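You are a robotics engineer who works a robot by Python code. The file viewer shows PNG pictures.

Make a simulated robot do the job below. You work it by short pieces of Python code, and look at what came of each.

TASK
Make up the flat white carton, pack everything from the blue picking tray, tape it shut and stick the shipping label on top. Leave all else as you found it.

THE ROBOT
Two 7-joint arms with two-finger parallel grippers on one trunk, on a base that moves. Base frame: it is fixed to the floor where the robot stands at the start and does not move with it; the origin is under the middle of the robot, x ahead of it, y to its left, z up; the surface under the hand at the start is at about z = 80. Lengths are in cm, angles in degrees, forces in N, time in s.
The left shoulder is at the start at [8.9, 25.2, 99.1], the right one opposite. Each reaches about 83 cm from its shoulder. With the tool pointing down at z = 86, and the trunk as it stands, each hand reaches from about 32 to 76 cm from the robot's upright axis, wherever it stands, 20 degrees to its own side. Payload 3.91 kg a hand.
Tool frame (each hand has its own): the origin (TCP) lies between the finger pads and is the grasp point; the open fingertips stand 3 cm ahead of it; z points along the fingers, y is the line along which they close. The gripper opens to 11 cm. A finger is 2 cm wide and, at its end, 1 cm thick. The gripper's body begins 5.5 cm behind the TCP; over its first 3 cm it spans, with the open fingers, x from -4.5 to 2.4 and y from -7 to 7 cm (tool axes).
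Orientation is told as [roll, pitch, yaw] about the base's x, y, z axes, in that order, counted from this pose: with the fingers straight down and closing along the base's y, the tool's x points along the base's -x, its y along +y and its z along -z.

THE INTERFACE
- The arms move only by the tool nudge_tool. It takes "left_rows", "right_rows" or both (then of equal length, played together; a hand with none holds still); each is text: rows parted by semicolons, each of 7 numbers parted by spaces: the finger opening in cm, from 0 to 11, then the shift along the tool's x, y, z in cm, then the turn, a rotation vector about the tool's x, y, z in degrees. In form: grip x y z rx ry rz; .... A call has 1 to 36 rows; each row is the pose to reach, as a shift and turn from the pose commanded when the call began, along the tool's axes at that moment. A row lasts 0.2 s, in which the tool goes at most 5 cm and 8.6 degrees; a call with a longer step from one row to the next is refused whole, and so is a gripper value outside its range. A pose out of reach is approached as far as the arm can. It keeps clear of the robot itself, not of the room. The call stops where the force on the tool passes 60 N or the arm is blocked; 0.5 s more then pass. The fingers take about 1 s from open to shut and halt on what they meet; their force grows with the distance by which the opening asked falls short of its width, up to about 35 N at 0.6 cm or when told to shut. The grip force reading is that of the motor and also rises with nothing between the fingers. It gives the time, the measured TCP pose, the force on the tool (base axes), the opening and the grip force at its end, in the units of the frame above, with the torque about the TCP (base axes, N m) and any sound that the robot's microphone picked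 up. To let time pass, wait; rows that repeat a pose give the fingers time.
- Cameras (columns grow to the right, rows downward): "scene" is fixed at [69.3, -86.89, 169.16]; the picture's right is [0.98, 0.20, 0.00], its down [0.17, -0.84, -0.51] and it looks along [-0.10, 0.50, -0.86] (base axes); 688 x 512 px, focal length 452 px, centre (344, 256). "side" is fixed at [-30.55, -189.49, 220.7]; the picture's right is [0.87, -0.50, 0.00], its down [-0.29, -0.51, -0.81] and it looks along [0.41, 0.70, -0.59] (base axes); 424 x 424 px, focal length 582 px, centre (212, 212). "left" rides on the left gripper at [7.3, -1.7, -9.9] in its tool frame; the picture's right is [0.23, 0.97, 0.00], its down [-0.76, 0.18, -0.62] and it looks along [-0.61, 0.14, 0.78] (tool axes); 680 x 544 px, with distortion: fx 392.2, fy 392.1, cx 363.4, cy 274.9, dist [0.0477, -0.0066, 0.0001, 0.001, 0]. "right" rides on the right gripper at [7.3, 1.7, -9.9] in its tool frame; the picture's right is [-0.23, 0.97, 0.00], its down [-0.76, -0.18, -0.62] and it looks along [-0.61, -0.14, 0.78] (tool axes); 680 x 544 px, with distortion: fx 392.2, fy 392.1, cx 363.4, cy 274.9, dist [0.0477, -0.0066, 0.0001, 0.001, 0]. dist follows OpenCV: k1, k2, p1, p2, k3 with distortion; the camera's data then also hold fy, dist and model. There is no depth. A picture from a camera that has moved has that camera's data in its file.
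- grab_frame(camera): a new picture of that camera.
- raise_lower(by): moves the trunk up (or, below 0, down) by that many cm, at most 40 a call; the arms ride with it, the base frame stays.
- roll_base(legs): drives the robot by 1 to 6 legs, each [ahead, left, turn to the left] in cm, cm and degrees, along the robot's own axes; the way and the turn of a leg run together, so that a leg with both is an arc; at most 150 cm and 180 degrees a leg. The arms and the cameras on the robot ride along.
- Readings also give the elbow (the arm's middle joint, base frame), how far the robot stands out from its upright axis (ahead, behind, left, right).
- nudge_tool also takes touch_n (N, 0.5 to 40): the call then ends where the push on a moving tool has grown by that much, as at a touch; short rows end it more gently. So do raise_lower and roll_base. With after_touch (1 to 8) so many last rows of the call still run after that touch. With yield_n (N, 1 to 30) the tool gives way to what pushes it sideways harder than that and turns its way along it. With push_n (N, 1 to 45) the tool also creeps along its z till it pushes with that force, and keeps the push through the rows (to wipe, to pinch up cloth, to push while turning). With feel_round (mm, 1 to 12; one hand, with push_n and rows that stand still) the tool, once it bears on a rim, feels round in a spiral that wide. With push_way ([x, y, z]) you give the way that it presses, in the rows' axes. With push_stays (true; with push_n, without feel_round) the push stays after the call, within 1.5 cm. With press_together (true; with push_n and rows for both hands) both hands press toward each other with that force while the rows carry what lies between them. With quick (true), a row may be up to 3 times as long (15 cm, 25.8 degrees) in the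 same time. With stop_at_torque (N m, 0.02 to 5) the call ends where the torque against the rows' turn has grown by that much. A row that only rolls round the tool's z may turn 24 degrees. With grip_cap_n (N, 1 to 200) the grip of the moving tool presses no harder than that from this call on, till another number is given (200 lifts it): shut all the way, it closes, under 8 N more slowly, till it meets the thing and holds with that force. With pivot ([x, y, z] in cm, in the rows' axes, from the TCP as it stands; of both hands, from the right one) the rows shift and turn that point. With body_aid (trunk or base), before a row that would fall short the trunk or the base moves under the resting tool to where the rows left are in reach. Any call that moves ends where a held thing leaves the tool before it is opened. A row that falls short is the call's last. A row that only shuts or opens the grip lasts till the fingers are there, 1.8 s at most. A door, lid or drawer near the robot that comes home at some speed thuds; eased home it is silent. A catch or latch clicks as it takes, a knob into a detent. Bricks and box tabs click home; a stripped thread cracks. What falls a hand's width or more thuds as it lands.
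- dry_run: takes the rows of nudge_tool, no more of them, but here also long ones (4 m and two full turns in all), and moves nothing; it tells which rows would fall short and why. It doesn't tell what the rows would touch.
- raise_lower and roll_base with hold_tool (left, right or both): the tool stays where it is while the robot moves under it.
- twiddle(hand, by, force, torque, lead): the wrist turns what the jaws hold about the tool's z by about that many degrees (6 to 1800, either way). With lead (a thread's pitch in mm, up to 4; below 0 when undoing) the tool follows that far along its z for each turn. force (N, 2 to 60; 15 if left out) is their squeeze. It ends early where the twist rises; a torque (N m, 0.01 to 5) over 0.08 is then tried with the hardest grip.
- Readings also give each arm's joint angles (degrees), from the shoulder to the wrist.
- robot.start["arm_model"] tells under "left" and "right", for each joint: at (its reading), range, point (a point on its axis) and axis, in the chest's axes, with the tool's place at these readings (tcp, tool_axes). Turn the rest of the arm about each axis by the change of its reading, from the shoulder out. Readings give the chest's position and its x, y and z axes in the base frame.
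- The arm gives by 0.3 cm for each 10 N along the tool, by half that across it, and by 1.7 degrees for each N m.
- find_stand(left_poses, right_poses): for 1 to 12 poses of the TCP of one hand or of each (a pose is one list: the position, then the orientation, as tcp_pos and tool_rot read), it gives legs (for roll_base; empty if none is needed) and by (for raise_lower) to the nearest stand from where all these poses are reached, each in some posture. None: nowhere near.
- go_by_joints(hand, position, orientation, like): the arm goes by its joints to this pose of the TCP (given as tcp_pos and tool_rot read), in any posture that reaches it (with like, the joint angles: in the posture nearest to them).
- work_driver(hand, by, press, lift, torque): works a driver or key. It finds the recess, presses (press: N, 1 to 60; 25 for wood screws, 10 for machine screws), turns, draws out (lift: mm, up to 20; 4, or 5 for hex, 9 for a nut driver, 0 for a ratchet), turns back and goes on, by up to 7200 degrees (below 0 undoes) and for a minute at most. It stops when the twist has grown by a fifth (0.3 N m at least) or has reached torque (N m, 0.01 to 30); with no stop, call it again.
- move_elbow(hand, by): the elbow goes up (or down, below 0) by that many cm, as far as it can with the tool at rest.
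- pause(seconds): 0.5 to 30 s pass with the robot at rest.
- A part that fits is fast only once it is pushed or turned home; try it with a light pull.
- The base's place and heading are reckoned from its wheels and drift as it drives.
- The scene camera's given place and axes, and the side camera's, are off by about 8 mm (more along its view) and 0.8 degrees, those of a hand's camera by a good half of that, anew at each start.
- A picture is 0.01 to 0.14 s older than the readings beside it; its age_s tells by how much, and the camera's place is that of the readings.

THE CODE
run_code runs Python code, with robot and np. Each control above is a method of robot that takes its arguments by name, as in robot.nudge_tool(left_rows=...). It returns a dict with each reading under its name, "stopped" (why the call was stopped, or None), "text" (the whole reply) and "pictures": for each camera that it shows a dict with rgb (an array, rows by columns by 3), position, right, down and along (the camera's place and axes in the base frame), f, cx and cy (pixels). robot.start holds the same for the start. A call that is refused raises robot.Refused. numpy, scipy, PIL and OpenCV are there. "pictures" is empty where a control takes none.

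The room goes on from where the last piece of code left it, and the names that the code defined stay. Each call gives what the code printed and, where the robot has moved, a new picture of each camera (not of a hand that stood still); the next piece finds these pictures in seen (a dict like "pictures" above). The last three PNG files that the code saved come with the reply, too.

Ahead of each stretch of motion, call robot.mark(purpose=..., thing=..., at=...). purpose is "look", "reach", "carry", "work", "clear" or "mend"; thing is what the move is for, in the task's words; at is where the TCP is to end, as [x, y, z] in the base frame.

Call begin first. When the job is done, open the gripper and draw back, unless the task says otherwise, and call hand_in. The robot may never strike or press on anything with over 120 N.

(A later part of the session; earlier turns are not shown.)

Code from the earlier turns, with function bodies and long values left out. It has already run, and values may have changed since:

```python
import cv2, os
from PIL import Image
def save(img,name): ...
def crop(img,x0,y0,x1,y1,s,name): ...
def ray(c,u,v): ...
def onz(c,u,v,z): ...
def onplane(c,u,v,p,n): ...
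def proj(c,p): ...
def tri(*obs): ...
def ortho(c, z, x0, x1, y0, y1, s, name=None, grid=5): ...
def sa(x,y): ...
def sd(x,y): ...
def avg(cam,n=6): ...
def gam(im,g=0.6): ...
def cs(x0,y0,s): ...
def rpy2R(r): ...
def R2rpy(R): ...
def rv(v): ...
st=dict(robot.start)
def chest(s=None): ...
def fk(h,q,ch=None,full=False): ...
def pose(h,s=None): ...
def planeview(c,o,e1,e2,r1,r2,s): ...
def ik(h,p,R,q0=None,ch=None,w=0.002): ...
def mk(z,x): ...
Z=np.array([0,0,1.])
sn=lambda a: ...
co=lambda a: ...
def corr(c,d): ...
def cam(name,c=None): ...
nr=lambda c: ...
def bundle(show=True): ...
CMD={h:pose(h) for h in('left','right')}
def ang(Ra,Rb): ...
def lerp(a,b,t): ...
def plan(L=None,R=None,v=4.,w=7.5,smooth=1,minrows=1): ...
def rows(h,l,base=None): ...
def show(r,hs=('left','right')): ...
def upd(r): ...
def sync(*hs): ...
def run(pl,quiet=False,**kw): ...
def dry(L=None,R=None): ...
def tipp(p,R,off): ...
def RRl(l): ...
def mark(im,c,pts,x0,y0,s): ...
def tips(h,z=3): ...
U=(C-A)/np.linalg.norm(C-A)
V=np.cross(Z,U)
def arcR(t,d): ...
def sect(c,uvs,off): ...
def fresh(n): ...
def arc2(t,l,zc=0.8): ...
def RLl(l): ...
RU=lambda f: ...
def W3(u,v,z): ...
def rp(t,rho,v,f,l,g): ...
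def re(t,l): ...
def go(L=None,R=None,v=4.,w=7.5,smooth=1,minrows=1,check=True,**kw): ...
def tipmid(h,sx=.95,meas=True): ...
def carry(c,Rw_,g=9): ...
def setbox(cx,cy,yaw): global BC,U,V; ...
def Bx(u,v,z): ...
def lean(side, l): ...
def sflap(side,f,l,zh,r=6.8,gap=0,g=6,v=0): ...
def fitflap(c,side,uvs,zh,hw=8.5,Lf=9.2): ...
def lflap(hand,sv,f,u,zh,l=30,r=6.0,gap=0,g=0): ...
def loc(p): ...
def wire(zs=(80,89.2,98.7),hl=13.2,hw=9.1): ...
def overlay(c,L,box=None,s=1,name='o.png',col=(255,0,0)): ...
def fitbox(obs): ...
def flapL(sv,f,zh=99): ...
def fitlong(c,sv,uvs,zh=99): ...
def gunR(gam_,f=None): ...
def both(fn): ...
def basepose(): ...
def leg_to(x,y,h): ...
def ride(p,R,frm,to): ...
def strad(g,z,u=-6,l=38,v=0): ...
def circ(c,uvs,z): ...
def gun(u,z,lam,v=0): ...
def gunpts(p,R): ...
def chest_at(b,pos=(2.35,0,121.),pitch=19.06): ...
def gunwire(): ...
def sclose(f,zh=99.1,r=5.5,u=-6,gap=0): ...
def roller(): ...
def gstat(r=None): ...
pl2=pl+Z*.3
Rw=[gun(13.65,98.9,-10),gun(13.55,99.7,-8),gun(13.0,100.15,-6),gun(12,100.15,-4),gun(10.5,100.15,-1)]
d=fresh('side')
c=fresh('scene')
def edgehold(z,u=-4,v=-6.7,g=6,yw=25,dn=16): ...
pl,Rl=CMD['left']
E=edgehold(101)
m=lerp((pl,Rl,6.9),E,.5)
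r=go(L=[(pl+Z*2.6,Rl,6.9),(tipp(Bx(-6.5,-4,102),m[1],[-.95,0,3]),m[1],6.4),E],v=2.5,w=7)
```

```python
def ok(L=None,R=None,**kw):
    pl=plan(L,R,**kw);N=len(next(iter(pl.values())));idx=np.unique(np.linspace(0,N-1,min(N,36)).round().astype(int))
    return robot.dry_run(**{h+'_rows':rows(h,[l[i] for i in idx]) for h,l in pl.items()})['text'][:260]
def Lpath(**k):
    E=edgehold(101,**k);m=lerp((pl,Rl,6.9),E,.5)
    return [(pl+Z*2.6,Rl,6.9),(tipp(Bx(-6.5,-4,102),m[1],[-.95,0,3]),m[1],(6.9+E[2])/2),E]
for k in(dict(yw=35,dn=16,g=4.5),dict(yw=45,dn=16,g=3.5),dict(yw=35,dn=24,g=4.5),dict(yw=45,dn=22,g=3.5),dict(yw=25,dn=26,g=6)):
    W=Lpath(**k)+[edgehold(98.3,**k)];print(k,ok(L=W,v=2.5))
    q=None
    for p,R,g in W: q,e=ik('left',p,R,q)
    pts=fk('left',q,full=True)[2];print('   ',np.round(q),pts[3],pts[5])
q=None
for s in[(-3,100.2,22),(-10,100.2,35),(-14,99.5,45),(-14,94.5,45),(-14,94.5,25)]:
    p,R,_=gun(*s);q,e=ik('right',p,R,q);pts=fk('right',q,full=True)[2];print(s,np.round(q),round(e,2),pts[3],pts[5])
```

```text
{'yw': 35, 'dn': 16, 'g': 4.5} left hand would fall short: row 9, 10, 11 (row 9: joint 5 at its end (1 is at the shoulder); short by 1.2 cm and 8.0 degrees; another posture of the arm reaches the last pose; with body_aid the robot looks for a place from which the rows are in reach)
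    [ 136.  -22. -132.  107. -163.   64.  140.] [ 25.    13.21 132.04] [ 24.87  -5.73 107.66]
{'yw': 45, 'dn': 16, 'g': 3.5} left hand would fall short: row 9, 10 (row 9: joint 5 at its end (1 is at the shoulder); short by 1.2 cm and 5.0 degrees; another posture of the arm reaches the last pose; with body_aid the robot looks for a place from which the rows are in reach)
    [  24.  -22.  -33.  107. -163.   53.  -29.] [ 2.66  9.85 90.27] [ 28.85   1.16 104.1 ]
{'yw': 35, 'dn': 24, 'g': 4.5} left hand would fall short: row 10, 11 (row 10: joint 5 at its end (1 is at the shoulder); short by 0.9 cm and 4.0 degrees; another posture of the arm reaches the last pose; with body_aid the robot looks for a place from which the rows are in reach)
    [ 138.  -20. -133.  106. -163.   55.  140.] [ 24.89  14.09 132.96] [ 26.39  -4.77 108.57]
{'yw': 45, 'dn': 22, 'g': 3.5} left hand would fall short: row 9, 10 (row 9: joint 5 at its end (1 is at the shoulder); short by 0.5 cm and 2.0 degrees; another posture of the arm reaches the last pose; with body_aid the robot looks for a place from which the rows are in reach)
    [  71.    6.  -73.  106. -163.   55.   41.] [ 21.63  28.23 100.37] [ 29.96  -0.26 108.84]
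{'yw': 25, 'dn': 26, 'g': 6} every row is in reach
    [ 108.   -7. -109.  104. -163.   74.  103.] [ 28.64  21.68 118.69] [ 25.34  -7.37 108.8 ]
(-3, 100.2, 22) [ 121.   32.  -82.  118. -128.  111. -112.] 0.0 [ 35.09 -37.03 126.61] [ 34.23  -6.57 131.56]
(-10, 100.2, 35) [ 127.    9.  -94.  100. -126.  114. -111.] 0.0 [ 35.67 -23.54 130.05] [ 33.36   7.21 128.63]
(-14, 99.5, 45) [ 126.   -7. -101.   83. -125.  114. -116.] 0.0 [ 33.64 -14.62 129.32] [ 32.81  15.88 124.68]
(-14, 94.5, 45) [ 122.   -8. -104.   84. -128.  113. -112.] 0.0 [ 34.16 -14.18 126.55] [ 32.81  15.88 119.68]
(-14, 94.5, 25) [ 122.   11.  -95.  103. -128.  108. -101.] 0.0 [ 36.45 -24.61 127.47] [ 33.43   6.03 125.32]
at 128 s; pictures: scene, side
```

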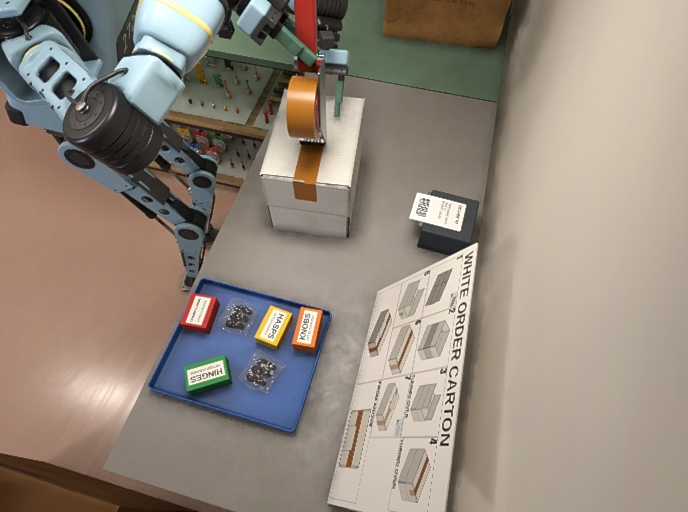

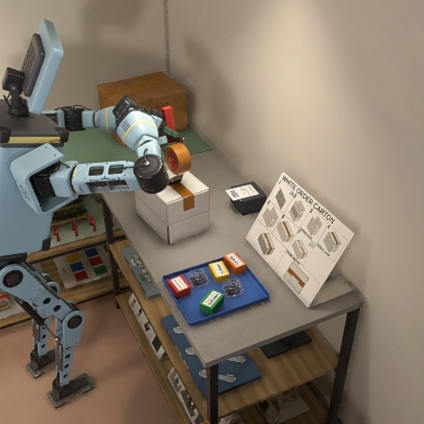

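```python
def Lpath(**k):
    E=edgehold(101,**k);m=lerp((pl,Rl,6.9),E,.5)
    return [(pl+Z*2.6,Rl,6.9),(tipp(Bx(-5.5,-4,102),m[1],[-.95,0,3]),m[1],(6.9+E[2])/2),E]
best=None
for k in(dict(yw=52,dn=20,g=2.4,u=-2.5),dict(yw=56,dn=20,g=2.2,u=-2.5),dict(yw=60,dn=20,g=2,u=-2.5),dict(yw=60,dn=25,g=2,u=-2)):
    W=Lpath(**k)+[edgehold(98.3,**k)];t=ok(L=W,v=2.5);print(k,t[:120])
    q=None
    for p,R,g in plan(L=W)['left']: q,e=ik('left',p,R,q)
    pts=fk('left',q,full=True)[2];print('   ',np.round(q),pts[3],pts[5])
    if best is None and 'every' in t: best=k
if best:
    EK=best;robot.mark(purpose='work',thing='flat white carton',at=list(edgehold(98.6,**EK)[0]))
    r=go(L=Lpath(**EK),v=2.5,w=7);gstat();print(st['left_elbow'],st['right_elbow'])
    if not r['stopped']: r=go(L=[edgehold(98.3,**EK)],v=.7);gstat()
```

```text
{'yw': 52, 'dn': 20, 'g': 2.4, 'u': -2.5} every row is in reach
    [  50.   -3.  -55.  104. -163.   53.    9.] [13.92 21.49 92.47] [ 29.99  -0.67 106.72]
{'yw': 56, 'dn': 20, 'g': 2.2, 'u': -2.5} every row is in reach
    [  63.    5.  -67.  103. -158.   46.   23.] [18.97 26.88 96.97] [ 31.04   0.19 106.72]
{'yw': 60, 'dn': 20, 'g': 2, 'u': -2.5} every row is in reach
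    [  65.    6.  -67.  102. -150.   43.   17.] [19.47 27.63 97.64] [ 32.2    1.02 106.72]
{'yw': 60, 'dn': 25, 'g': 2, 'u': -2} every row is in reach
    [  70.    5.  -69.  101. -148.   47.   20.] [21.37 27.22 99.78] [ 32.68  -0.15 108.46]
  [left off by [-0.13 -0.17 -0.43], 0.6 deg]
t 130.8 stopped: None
  left [41.67, -14.23, 102.49] [-0.3, 69.4, 131.2] F [1.0, -0.5, 0.0] T [0.0, -0.01, 0.01] w 2.41 gf 0.0 q [69, 5, -70, 106, -163, 51, 34]
  | left joints allow a turn about the tool's z of: [210.0, -80.0] / stops so far: 1
  roller [  2.64  -0.01 100.83] Fgun(u,v,z) [ 0.95 -0.86 12.3 ] Fleft [0.56 0.97 0.  ]
[21.31, 26.96, 99.14] [30.14, -47.51, 124.53]
  [left off by [-0.34 -0.22  1.03], 1.8 deg]
t 132.0 stopped: None
  left [41.46, -14.28, 101.25] [-0.6, 71.8, 130.8] F [0.3, 0.8, 25.5] T [-0.58, -0.37, 0.01] w 2.41 gf 0.1 q [56, 1, -62, 105, -164, 49, 20]
  | left joints allow a turn about the tool's z of: [190.0, -50.0] / stops so far: 1
  roller [  2.74  -0.07 100.75] Fgun(u,v,z) [ 0.97 -0.46 12.1 ] Fleft [-0.78  0.35 25.5 ]
at 132 s; pictures: scene, left, side
```

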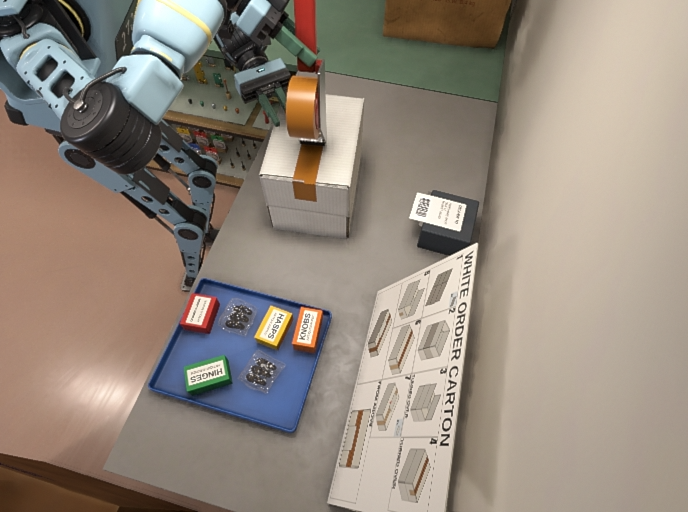

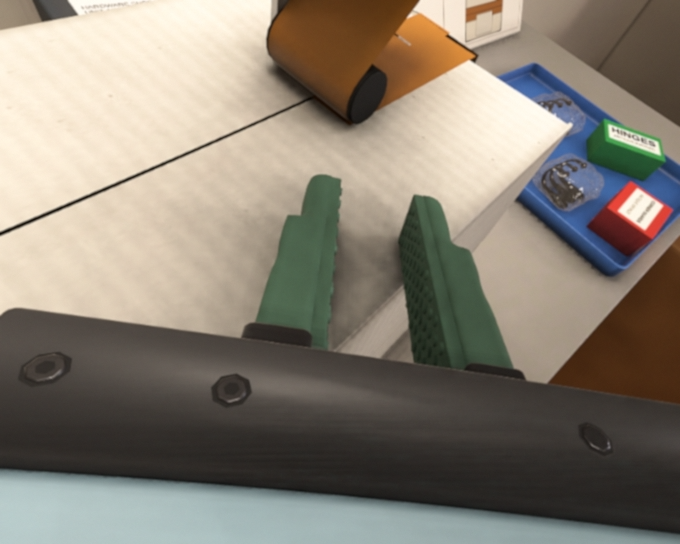

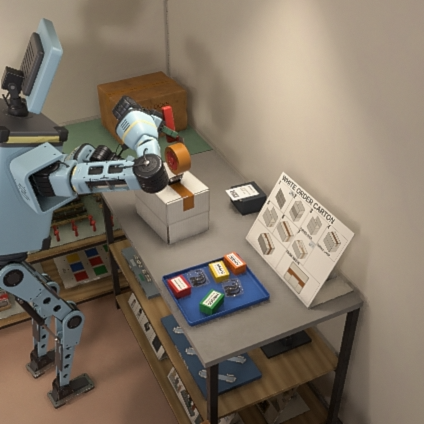

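```python
robot.mark(purpose='work',thing='tape on the bottom seam',at=list(gun(-13.85,94.3,46)[0]))
r=go(R=[gun(-4,100.15,27),gun(-11.5,100.05,43)],v=2.2,w=4,smooth=0);gstat();print(st['right_elbow'])
if not r['stopped']:
    r=run({'right':[gun(-12.6,100.05,45),gun(-13.4,99.9,46),gun(-13.85,99.3,46),gun(-13.85,98.5,46),gun(-13.85,97.6,46)]});gstat()
```

```text
[right off by [-0.11  0.16  0.46], 1.1 deg]
t 134.8 stopped: None
  right [47.97, 5.26, 117.48] [-56.6, -33.5, 43.5] F [-0.7, 1.0, 5.9] T [-0.81, -0.04, -0.06] w 2.19 gf 34.8 q [143, -6, -115, 90, -107, 100, -108]
  | right joints allow a turn about the tool's z of: [280.0, -60.0] / heard: rip, rip / stops so far: 1
  roller [-11.34  -0.01 100.75] Fgun(u,v,z) [-1.04 -0.64 10.1 ] Fleft [-1.78  0.41 23.7 ]
[30.52, -16.0, 137.07]
  [right off by [-0.09  0.25  0.74], 3.2 deg]
t 136.5 stopped: None
  right [47.78, 8.56, 114.67] [-61.6, -30.9, 46.2] F [0.5, 0.9, 10.3] T [-1.76, -0.43, 0.2] w 2.56 gf 34.7 q [135, -13, -115, 82, -113, 105, -111]
  | right joints allow a turn about the tool's z of: [280.0, 0.0] / heard: rip / stops so far: 1
  roller [-13.26   0.25  99.04] Fgun(u,v,z) [-0.87  0.56 14.5 ] Fleft [ 0.07 -0.41 24.7 ]
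at 137 s; pictures: scene, right, side
```

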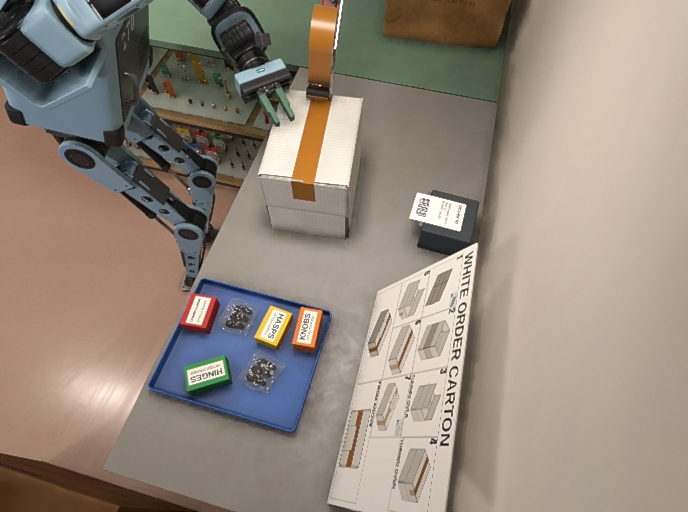

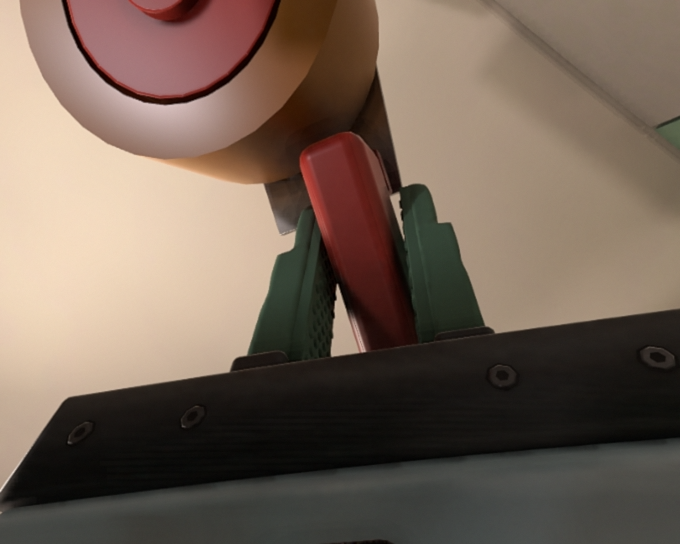

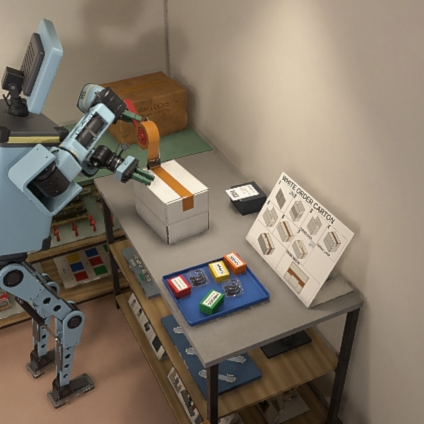

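```python
r=run({'right':[gun(-13.9,99.0,46),gun(-14.2,99.7,46),gun(-14.8,99.6,46),gun(-15.1,99.0,46),gun(-15.0,98.3,46),gun(-14.5,97.9,46),gun(-14.0,97.7,46)]});gstat()
```

```text
[right off by [-0.01  0.29  0.22], 1.2 deg]
t 138.4 stopped: None
  right [47.86, 8.75, 114.25] [-57.1, -33.0, 43.7] F [1.0, 3.6, -4.8] T [0.91, 0.09, -0.05] w 2.17 gf 34.8 q [134, -11, -112, 83, -113, 104, -109]
  | right joints allow a turn about the tool's z of: [280.0, -10.0] / heard: rip, rip / stops so far: 1
  roller [-14.64   0.05  97.65] Fgun(u,v,z) [-3.53  1.22 -0.6 ] Fleft [-0.69  0.14 23.8 ]
at 138 s; pictures: scene, right, side
```

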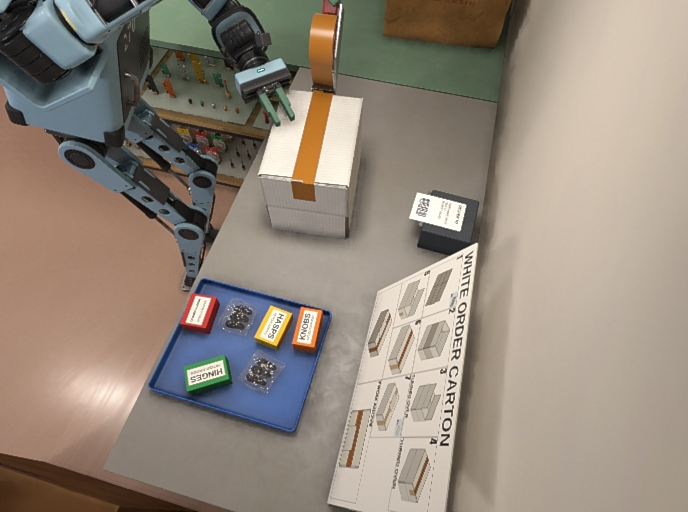

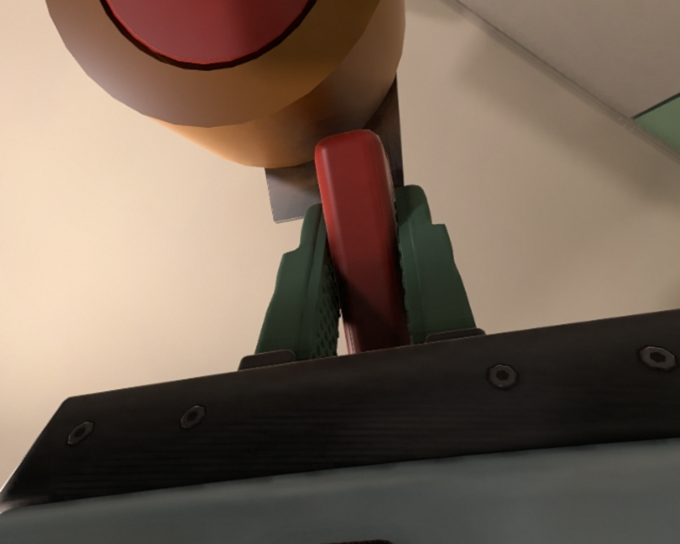

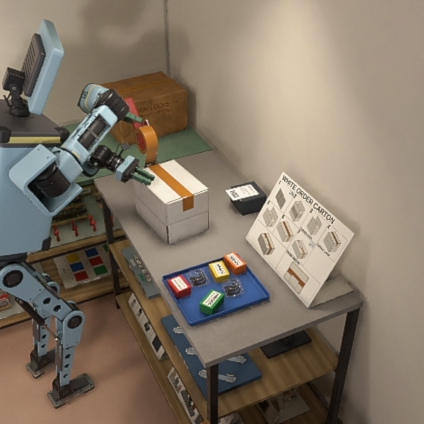

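```python
r=go(R=[gun(-13.85,93.0,46)],v=.8);gstat()
if not r['stopped']: r=go(R=[gun(-13.9,93.0,29)],v=2,w=3);gstat()
```

```text
[right off by [-0.06  0.43  0.29], 1.6 deg]
t 139.9 stopped: None
  right [47.81, 8.74, 109.62] [-56.8, -33.2, 43.5] F [1.2, 4.6, -3.4] T [0.99, 0.06, -0.03] w 2.17 gf 34.8 q [130, -12, -116, 83, -115, 103, -105]
  | right joints allow a turn about the tool's z of: [280.0, -10.0] / stops so far: 1
  roller [-14.73  -0.01  92.95] Fgun(u,v,z) [-4.52  1.49  0.8 ] Fleft [ 0.69  1.46 24.2 ]
  [right off by [-0.16  0.58  0.39], 1.6 deg]
t 141.5 stopped: None
  right [48.05, 3.63, 112.68] [-39.0, -43.0, 32.4] F [-0.3, 9.1, 1.1] T [1.06, 0.13, -0.15] w 2.18 gf 35.2 q [134, 4, -109, 100, -116, 98, -93]
  | right joints allow a turn about the tool's z of: [280.0, -80.0] / stops so far: 1
  roller [-15.03  -0.06  93.2 ] Fgun(u,v,z) [-9.1   0.27  5.3 ] Fleft [ 0.52  0.27 23.7 ]
at 141 s; pictures: scene, right, side
```

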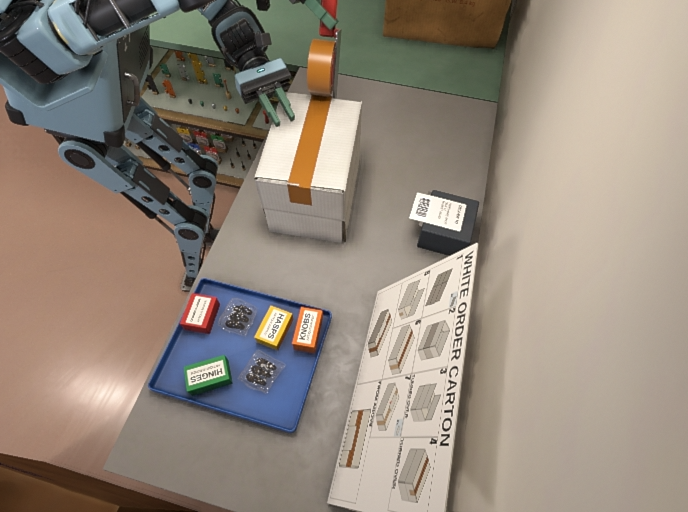

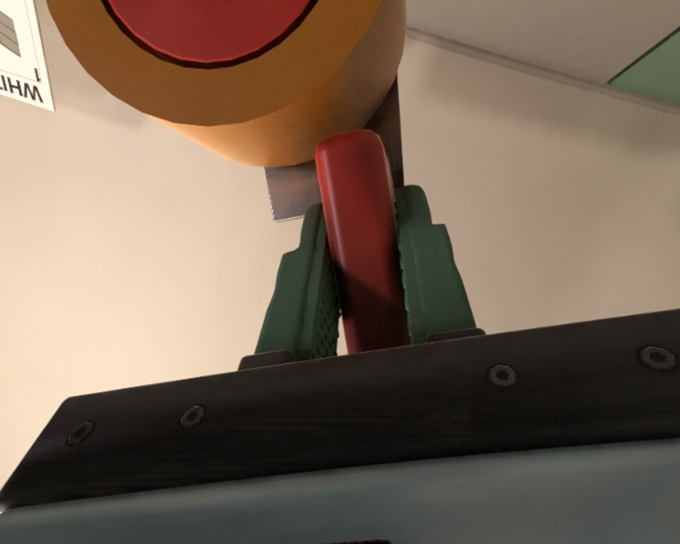

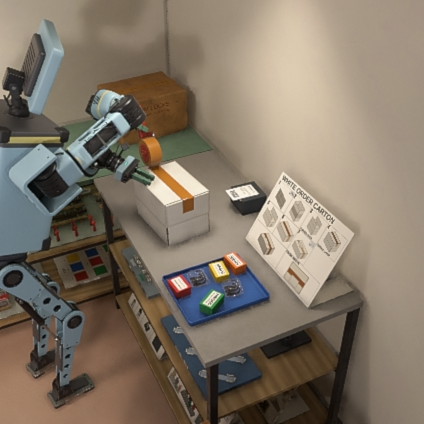

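```python
import glob
fs_=sorted(glob.glob('pics/*'),key=os.path.getmtime);print(fs_[-14:])
sc_=[f for f in fs_ if 'scene' in f and f.endswith(('png','jpg'))]
ims=[cv2.resize(np.array(Image.open(f).convert('RGB'))[50:130,290:360],None,fx=6,fy=6,interpolation=cv2.INTER_CUBIC) for f in sc_[-3:]] if sc_ else []
if ims: save(gam(np.hstack(ims),.8),'a.png')
print(r['text'])
```

```text
['pics/025_right.png', 'pics/168_right.png', 'pics/060_left.png', 'pics/160_side.png', 'pics/000_right.json', 'pics/000_side.png', 'pics/102_side.png', 'pics/154_side.png', 'pics/077_left.json', 'pics/031_right.json', 'pics/019_scene.png', 'pics/069_right.png', 'pics/085_scene.json', 'pics/017_right.png']
clock: 141.5
left_tcp_pos: [41.68, -14.13, 101.21]
left_tool_rot: [-0.4, 72.1, 130.8]
left_force: [0.3, -0.5, 23.7]
left_wrist_torque: [-0.57, -0.3, -0.03]
left_width: 2.39
left_grip_force: 0.3
left_joint angles: [56.1, 0.7, -61.2, 105.6, -164.2, 49.7, 19.4]
left_elbow: [16.63, 24.26, 94.25]
right_tcp_pos: [48.05, 3.63, 112.68]
right_tool_rot: [-39.0, -43.0, 32.4]
right_force: [-0.3, 9.1, 1.1]
right_wrist_torque: [1.06, 0.13, -0.15]
right_width: 2.18
right_grip_force: 35.2
right_joint angles: [133.7, 3.9, -109.4, 99.7, -116.4, 97.5, -93.2]
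right_elbow: [34.56, -21.38, 133.03]
right joints allow a turn about the tool's z of: [280.0, -80.0]
trunk travel left (down, up): [-46.0, 5.4]
robot x, y, heading: [-4.5, -2.99, 10.1]
stands out: [56.0, 28.0, 32.0, 31.7]
chest position: [-2.31, -2.43, 120.72]
chest axes: [[0.9295, 0.161, -0.3317], [-0.1712, 0.9852, -0.0014], [0.3266, 0.058, 0.9434]]
stops so far: 1
at 141 s; pictures: a.png
```

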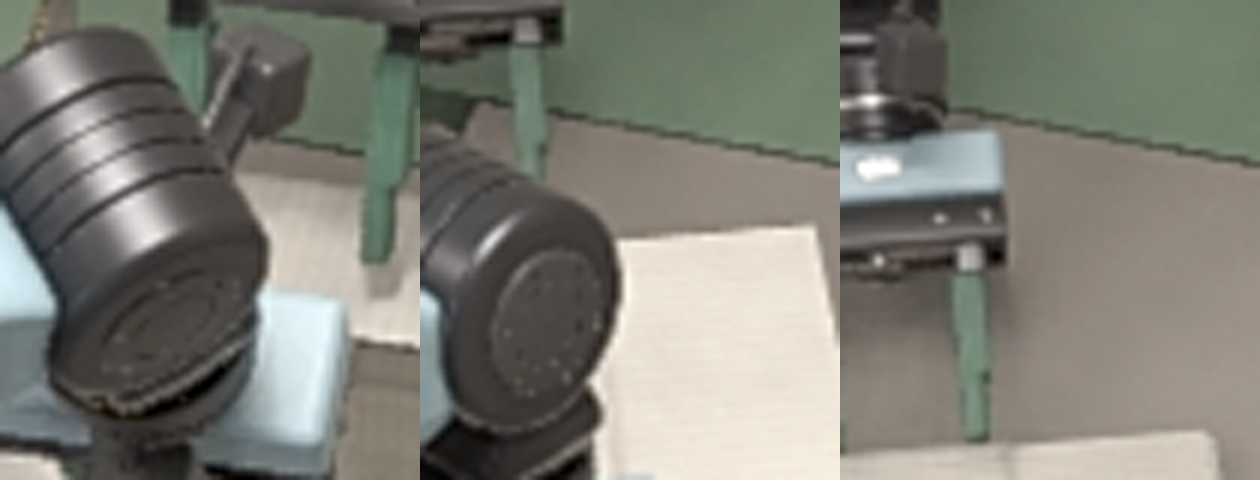

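```python
sc_=sorted(glob.glob('pics/*_scene.png'));print(sc_[-5:])
ims=[cv2.resize(np.array(Image.open(f).convert('RGB'))[55:120,298:345],None,fx=9,fy=9,interpolation=cv2.INTER_CUBIC) for f in sc_[-3:]]
save(gam(np.hstack(ims),.7),'a.png')
sd_=sorted(glob.glob('pics/*_side.png'))
ims=[cv2.resize(np.array(Image.open(f).convert('RGB'))[125:185,130:177],None,fx=9,fy=9,interpolation=cv2.INTER_CUBIC) for f in sd_[-3:]]
save(gam(np.hstack(ims),.7),'b.png')
```

```text
['pics/168_scene.png', 'pics/177_scene.png', 'pics/181_scene.png', 'pics/183_scene.png', 'pics/188_scene.png']
at 141 s; pictures: a.png, b.png
```

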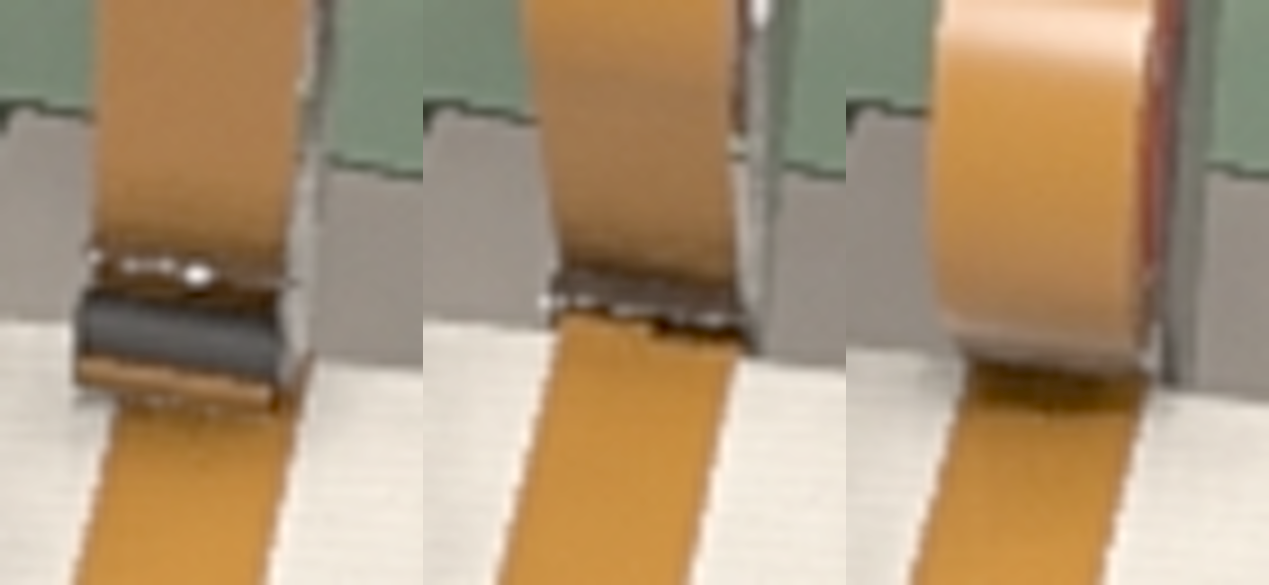

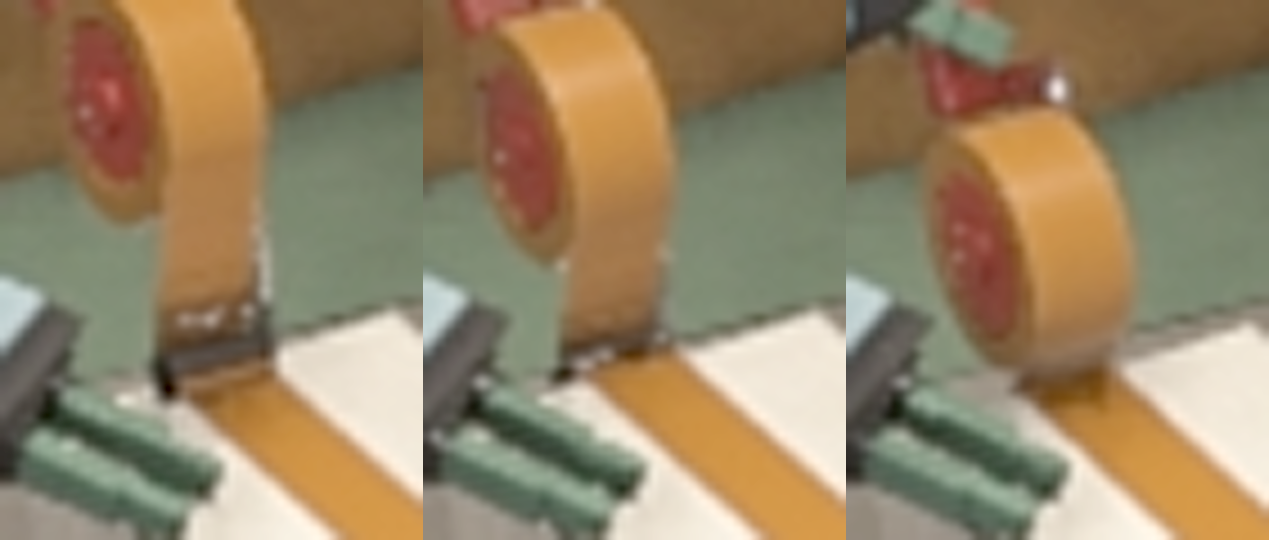

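```python
robot.mark(purpose='clear',thing='tape gun',at=list(gun(-18,93,29)[0]))
r=go(R=[gun(-17.5,92.5,29)],v=.6);gstat()
```

```text
t 143.2 stopped: None
  right [47.9, 6.81, 111.9] [-40.8, -42.1, 33.6] F [0.4, -1.4, -4.3] T [0.21, 0.04, 0.01] w 2.18 gf 35.0 q [132, -2, -110, 93, -116, 98, -95]
  | right joints allow a turn about the tool's z of: [280.0, -80.0] / stops so far: 1
  roller [-17.67  -0.06  92.61] Fgun(u,v,z) [ 1.42  0.31 -0.1 ] Fleft [ 0.84 -0.95 23.1 ]
at 143 s; pictures: scene, right, side
```

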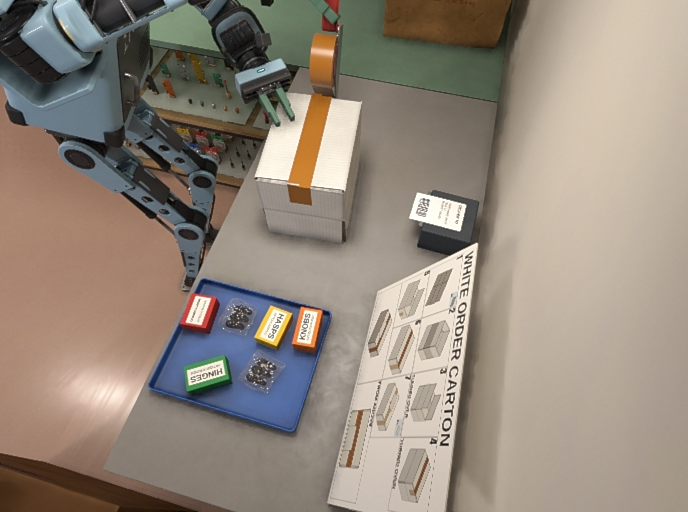

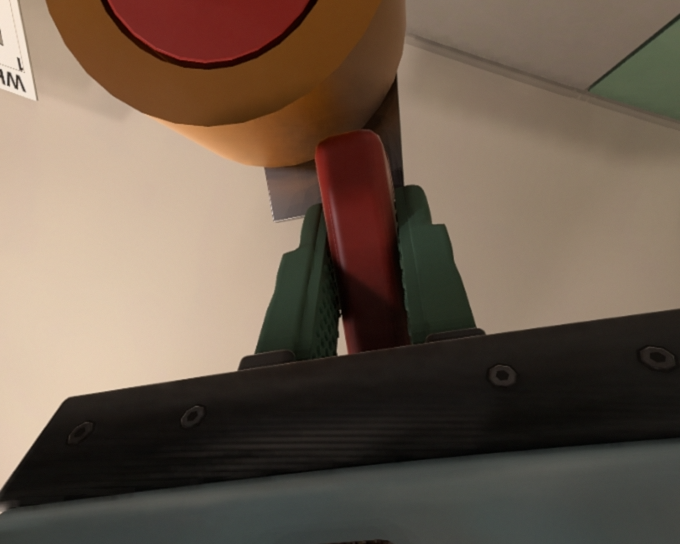

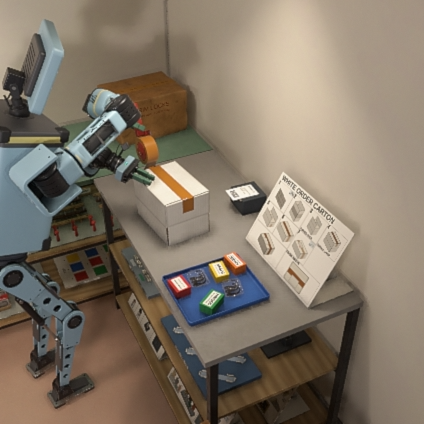

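```python
r=go(R=[gun(-17.8,97,29)],v=1.2);gstat()
if 'rip' not in r['text']: r=go(R=[gun(-17.5,102.5,25)],v=1.5);gstat()
c=fresh('scene');d=fresh('side');crop(gam(c['rgb'],.7),290,20,370,130,8,'a.png');crop(gam(d['rgb'],.7),120,105,190,185,10,'b.png')
```

```text
t 144.4 stopped: None
  right [47.96, 7.14, 116.45] [-40.7, -42.0, 33.6] F [0.1, 0.1, -4.0] T [0.23, 0.05, 0.01] w 2.17 gf 35.0 q [136, -2, -106, 91, -113, 99, -99]
  | right joints allow a turn about the tool's z of: [280.0, -70.0] / stops so far: 1
  roller [-18.    -0.01  97.16] Fgun(u,v,z) [-0.09  0.11  0.2 ] Fleft [ 1.1  -0.07 24.3 ]
at 144 s; pictures: scene, right, side, a.png, b.png
```

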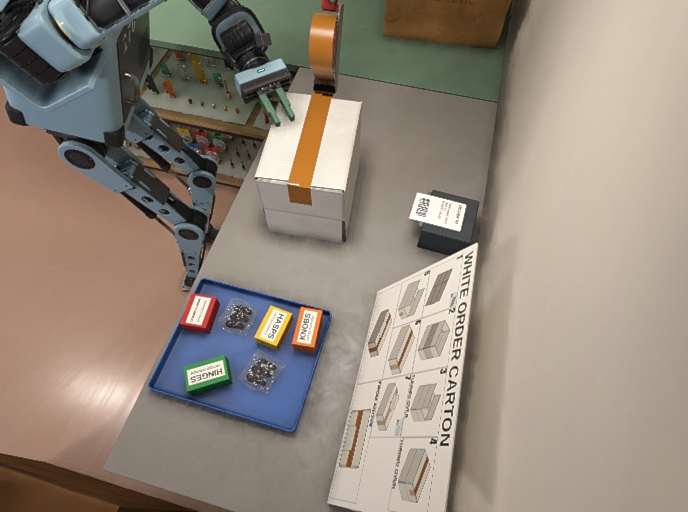

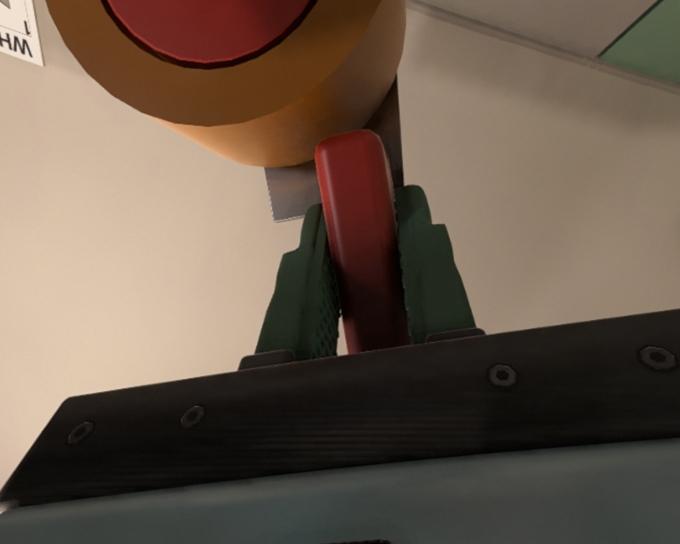

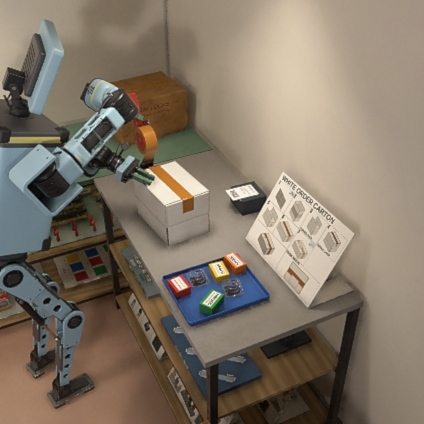

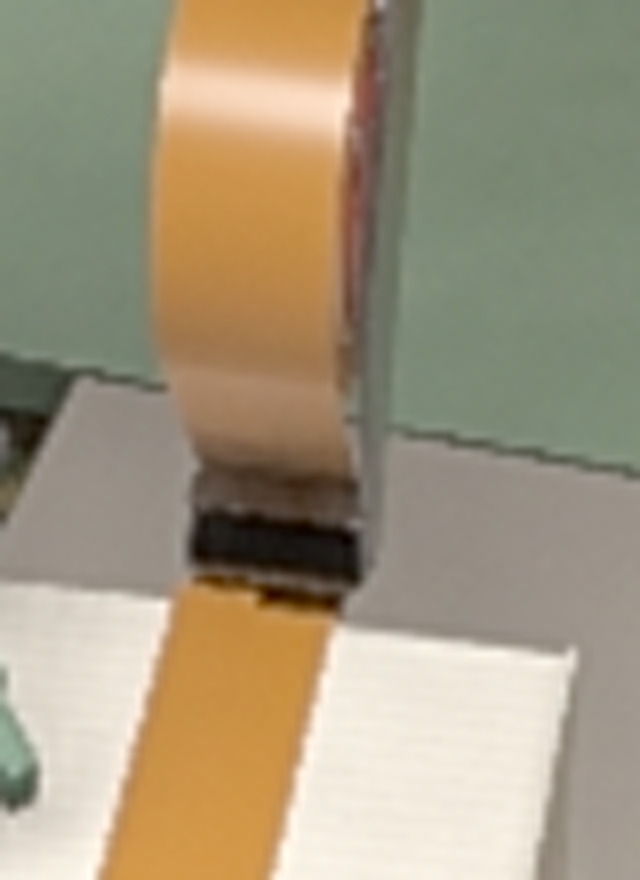

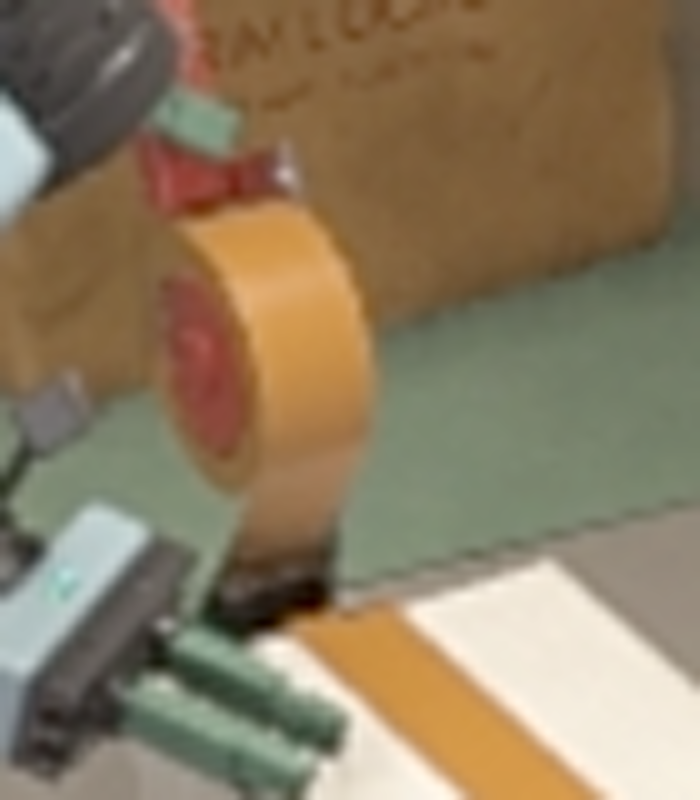

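```python
def rip(r): return 'heard' in r['text']
pl,Rl=CMD['left'];E=edgehold(95.5,u=-20.5,v=-9,g=2.4,yw=52,dn=10)
robot.mark(purpose='look',thing='tape on the bottom seam',at=list(E[0]))
r=go(L=[(pl+Z*2.5,Rl,2.4),edgehold(100.5,u=-15,v=-10,g=2.4,yw=52,dn=14),E],v=3);gstat();print(st['left_elbow'])
```

```text
[left off by [ 0.09 -0.04 -0.7 ], 0.5 deg]
t 147.0 stopped: None
  left [38.27, 3.94, 96.26] [-1.3, 79.6, 130.2] F [0.2, 0.6, 0.2] T [-0.03, 0.02, 0.0] w 2.39 gf 0.0 q [41, 32, -52, 120, -147, 26, 5]
  | left joints allow a turn about the tool's z of: [200.0, -150.0] / stops so far: 1
  roller [-17.96   0.1   97.01] Fgun(u,v,z) [ 0.21  0.09 -0.3 ] Fleft [-0.59  0.24  0.2 ]
[5.58, 40.15, 93.8]
at 147 s; pictures: scene, left, side
```

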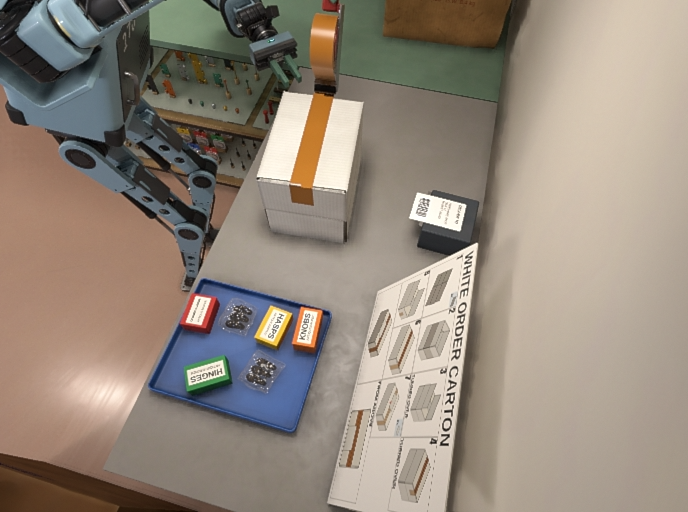

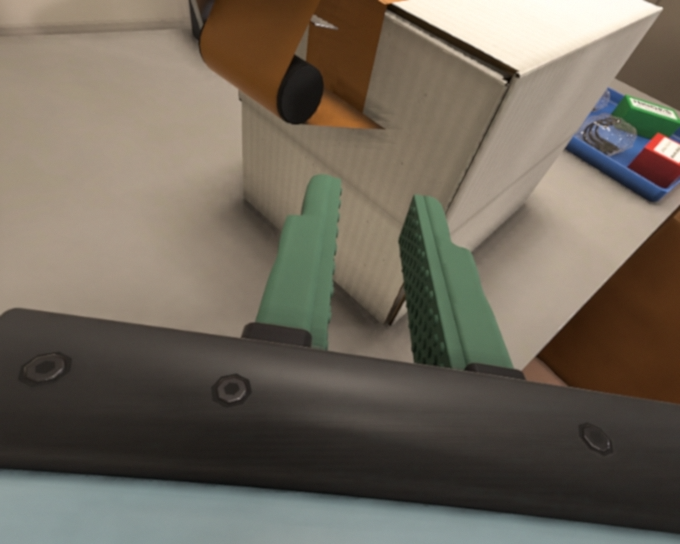

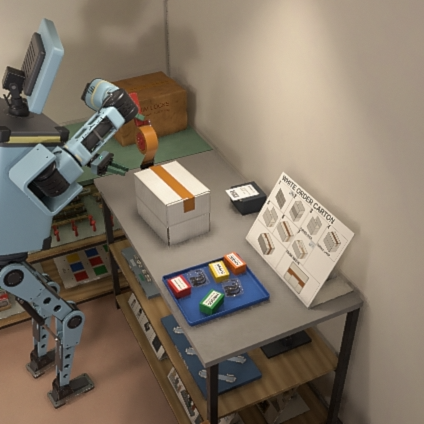

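```python
cl=cam('left');c=cam('scene');crop(gam(cl['rgb'],.65),190,0,450,170,5,'a.png')
a=lambda x,y:(x,y)
fitbox([(c,(13.2,-9.1,99.2),(258,179)),(c,(13.2,9.1,99.2),(346.5,192.5)),(c,(-13.2,9.1,99.2),(363.5,101)),(c,(-13.2,-9.1,99.2),(283,91.5)),(c,(13.2,9.1,80),(346,241.5)),(cl,(-13.2,-9.1,99.1),(513,78)),(cl,(-13.2,-9.1,80),(389,322)),(cl,(-13.2,9.1,80),(244,203)),(cl,(13.2,-9.1,99.2),(659,10))])
print('anchor',loc(onplane(cl,388,128,Bx(-13.3,0,0),U)),loc(onplane(cl,362,112,Bx(-13.3,0,0),U)),loc(onplane(cl,386,10,Bx(-13.3,0,0),U)),'roller',roller())
overlay(cl,wire((80,89.2,99.2))+gunwire(),(150,0,680,340),2.4,'b.png')
```

```text
box [ 50.26 -19.04   2.8 ] res [-1.11  0.7   0.85 -1.69  0.72 -1.57  2.14 -0.66  0.21  1.18  2.86 -4.45  0.69  4.93 -5.51 -5.65  3.57 -4.03]
anchor [-13.3   -4.12  94.1 ] [-13.3   -2.23  94.04] [-13.3   -2.31  98.92] roller [-19.    -0.06  97.01]
at 147 s; pictures: a.png, b.png
```

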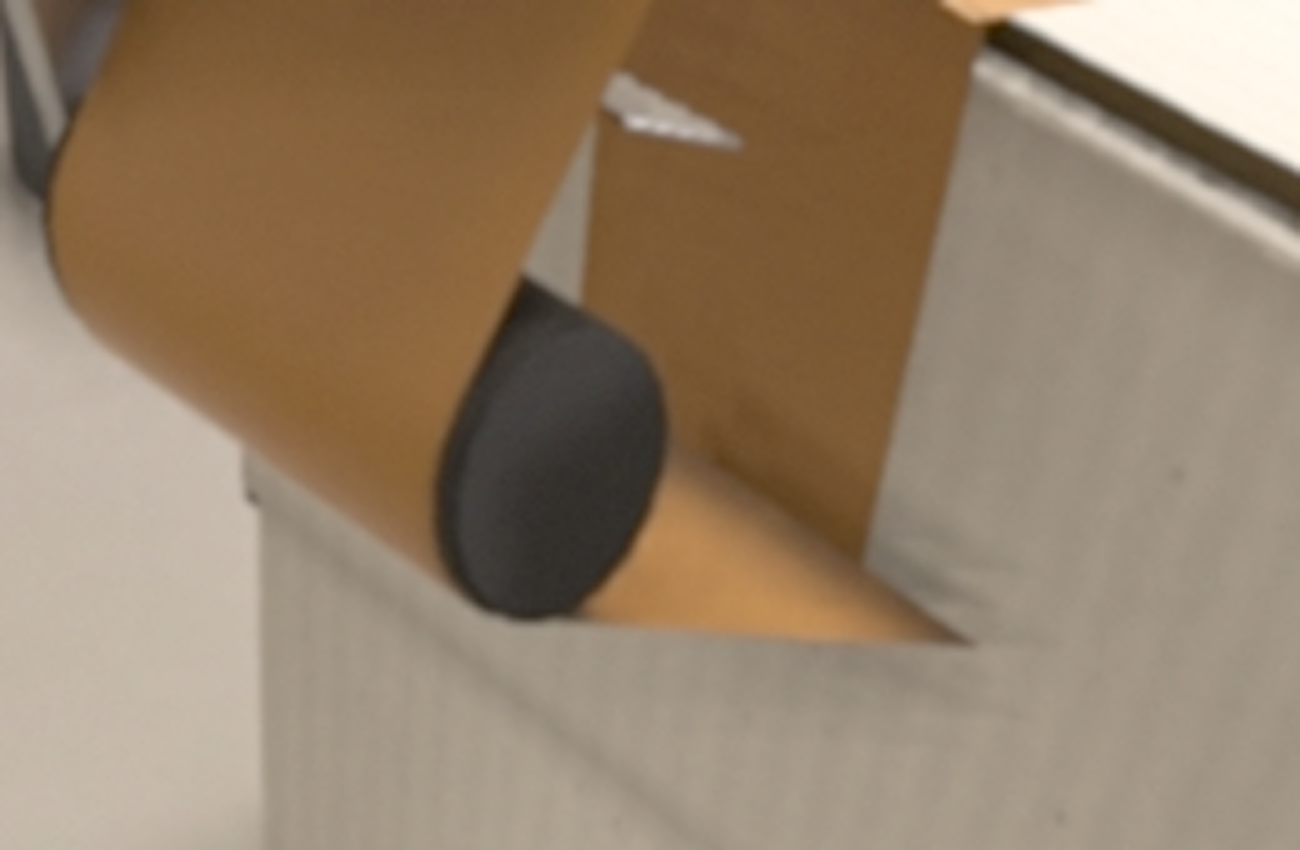

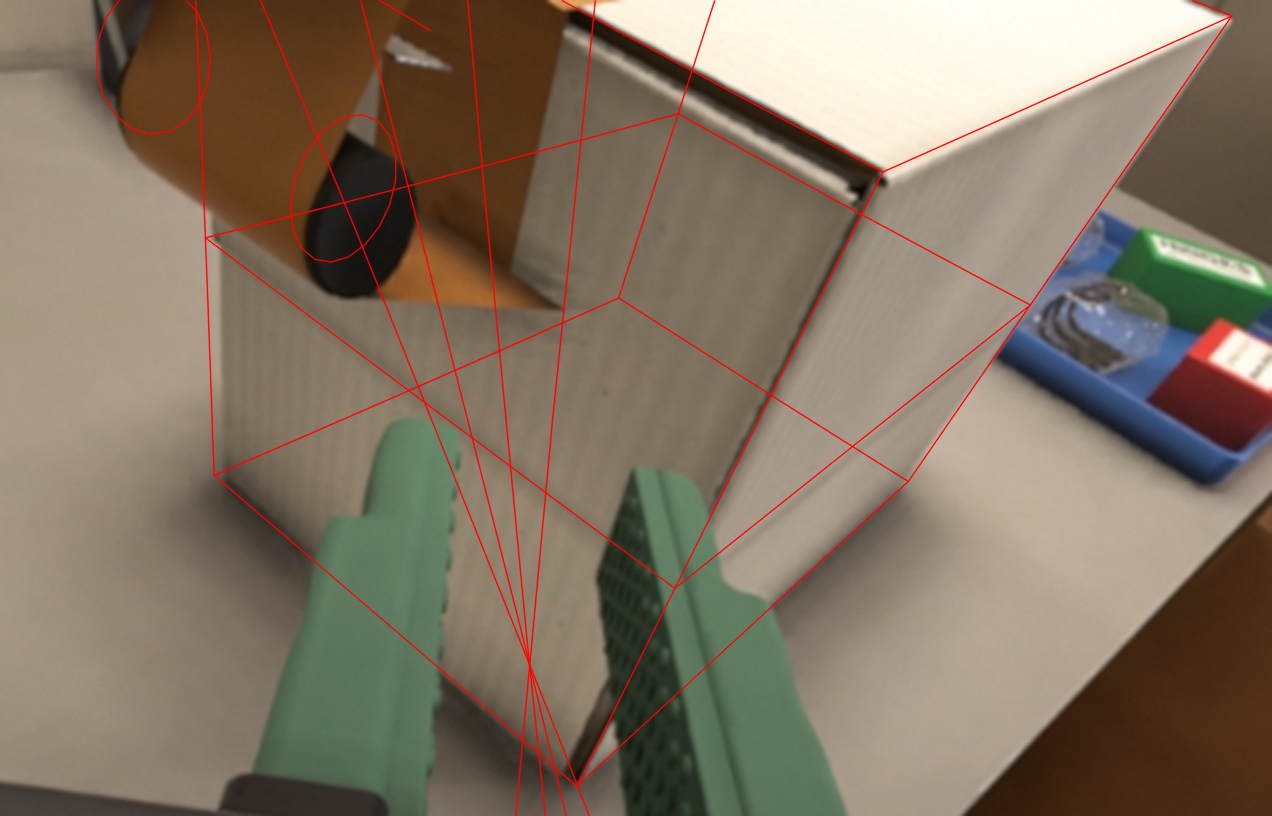

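```python
sync('left');pl,Rl=CMD['left'];EK=dict(u=-9,v=-6.7,g=2.4,yw=46,dn=20)
robot.mark(purpose='mend',thing='tape on the bottom seam',at=list(gun(-14,98,36)[0]))
r=go(L=[edgehold(101,u=-17,v=-8.5,g=2.4,yw=50,dn=14),edgehold(101.3,**EK),edgehold(98.6,**EK)],v=2,smooth=0);gstat()
if not r['stopped']:
    r=go(R=[gun(-15.6,98.2,36),gun(-13.9,98.2,36)],v=1.0,w=3,smooth=0);gstat()
cl=fresh('left');save(cl['rgb'],'a.png')
```

```text
Traceback (most recent call last):
  File "code77", line 4, in <module>
    r=go(L=[edgehold(101,u=-17,v=-8.5,g=2.4,yw=50,dn=14),edgehold(101.3,**EK),edgehold(98.6,**EK)],v=2,smooth=0);gstat()
  File "code24", line 7, in go
    if 'every row is in reach' not in d['text']: raise RuntimeError('DRY: '+d['text'][:700])
                                                 ^^^^^^^^^^^^^^^^^^^^^^^^^^^^^^^^^^^^^^^^^^^
RuntimeError: DRY: left hand would fall short: row 9, 10 (row 9: joint 5 at its end (1 is at the shoulder); short by 0.8 cm and 0.0 degrees; another posture of the arm reaches the last pose; with body_aid the robot looks for a place from which the rows are in reach)
at 147 s; pictures: scene, side
```

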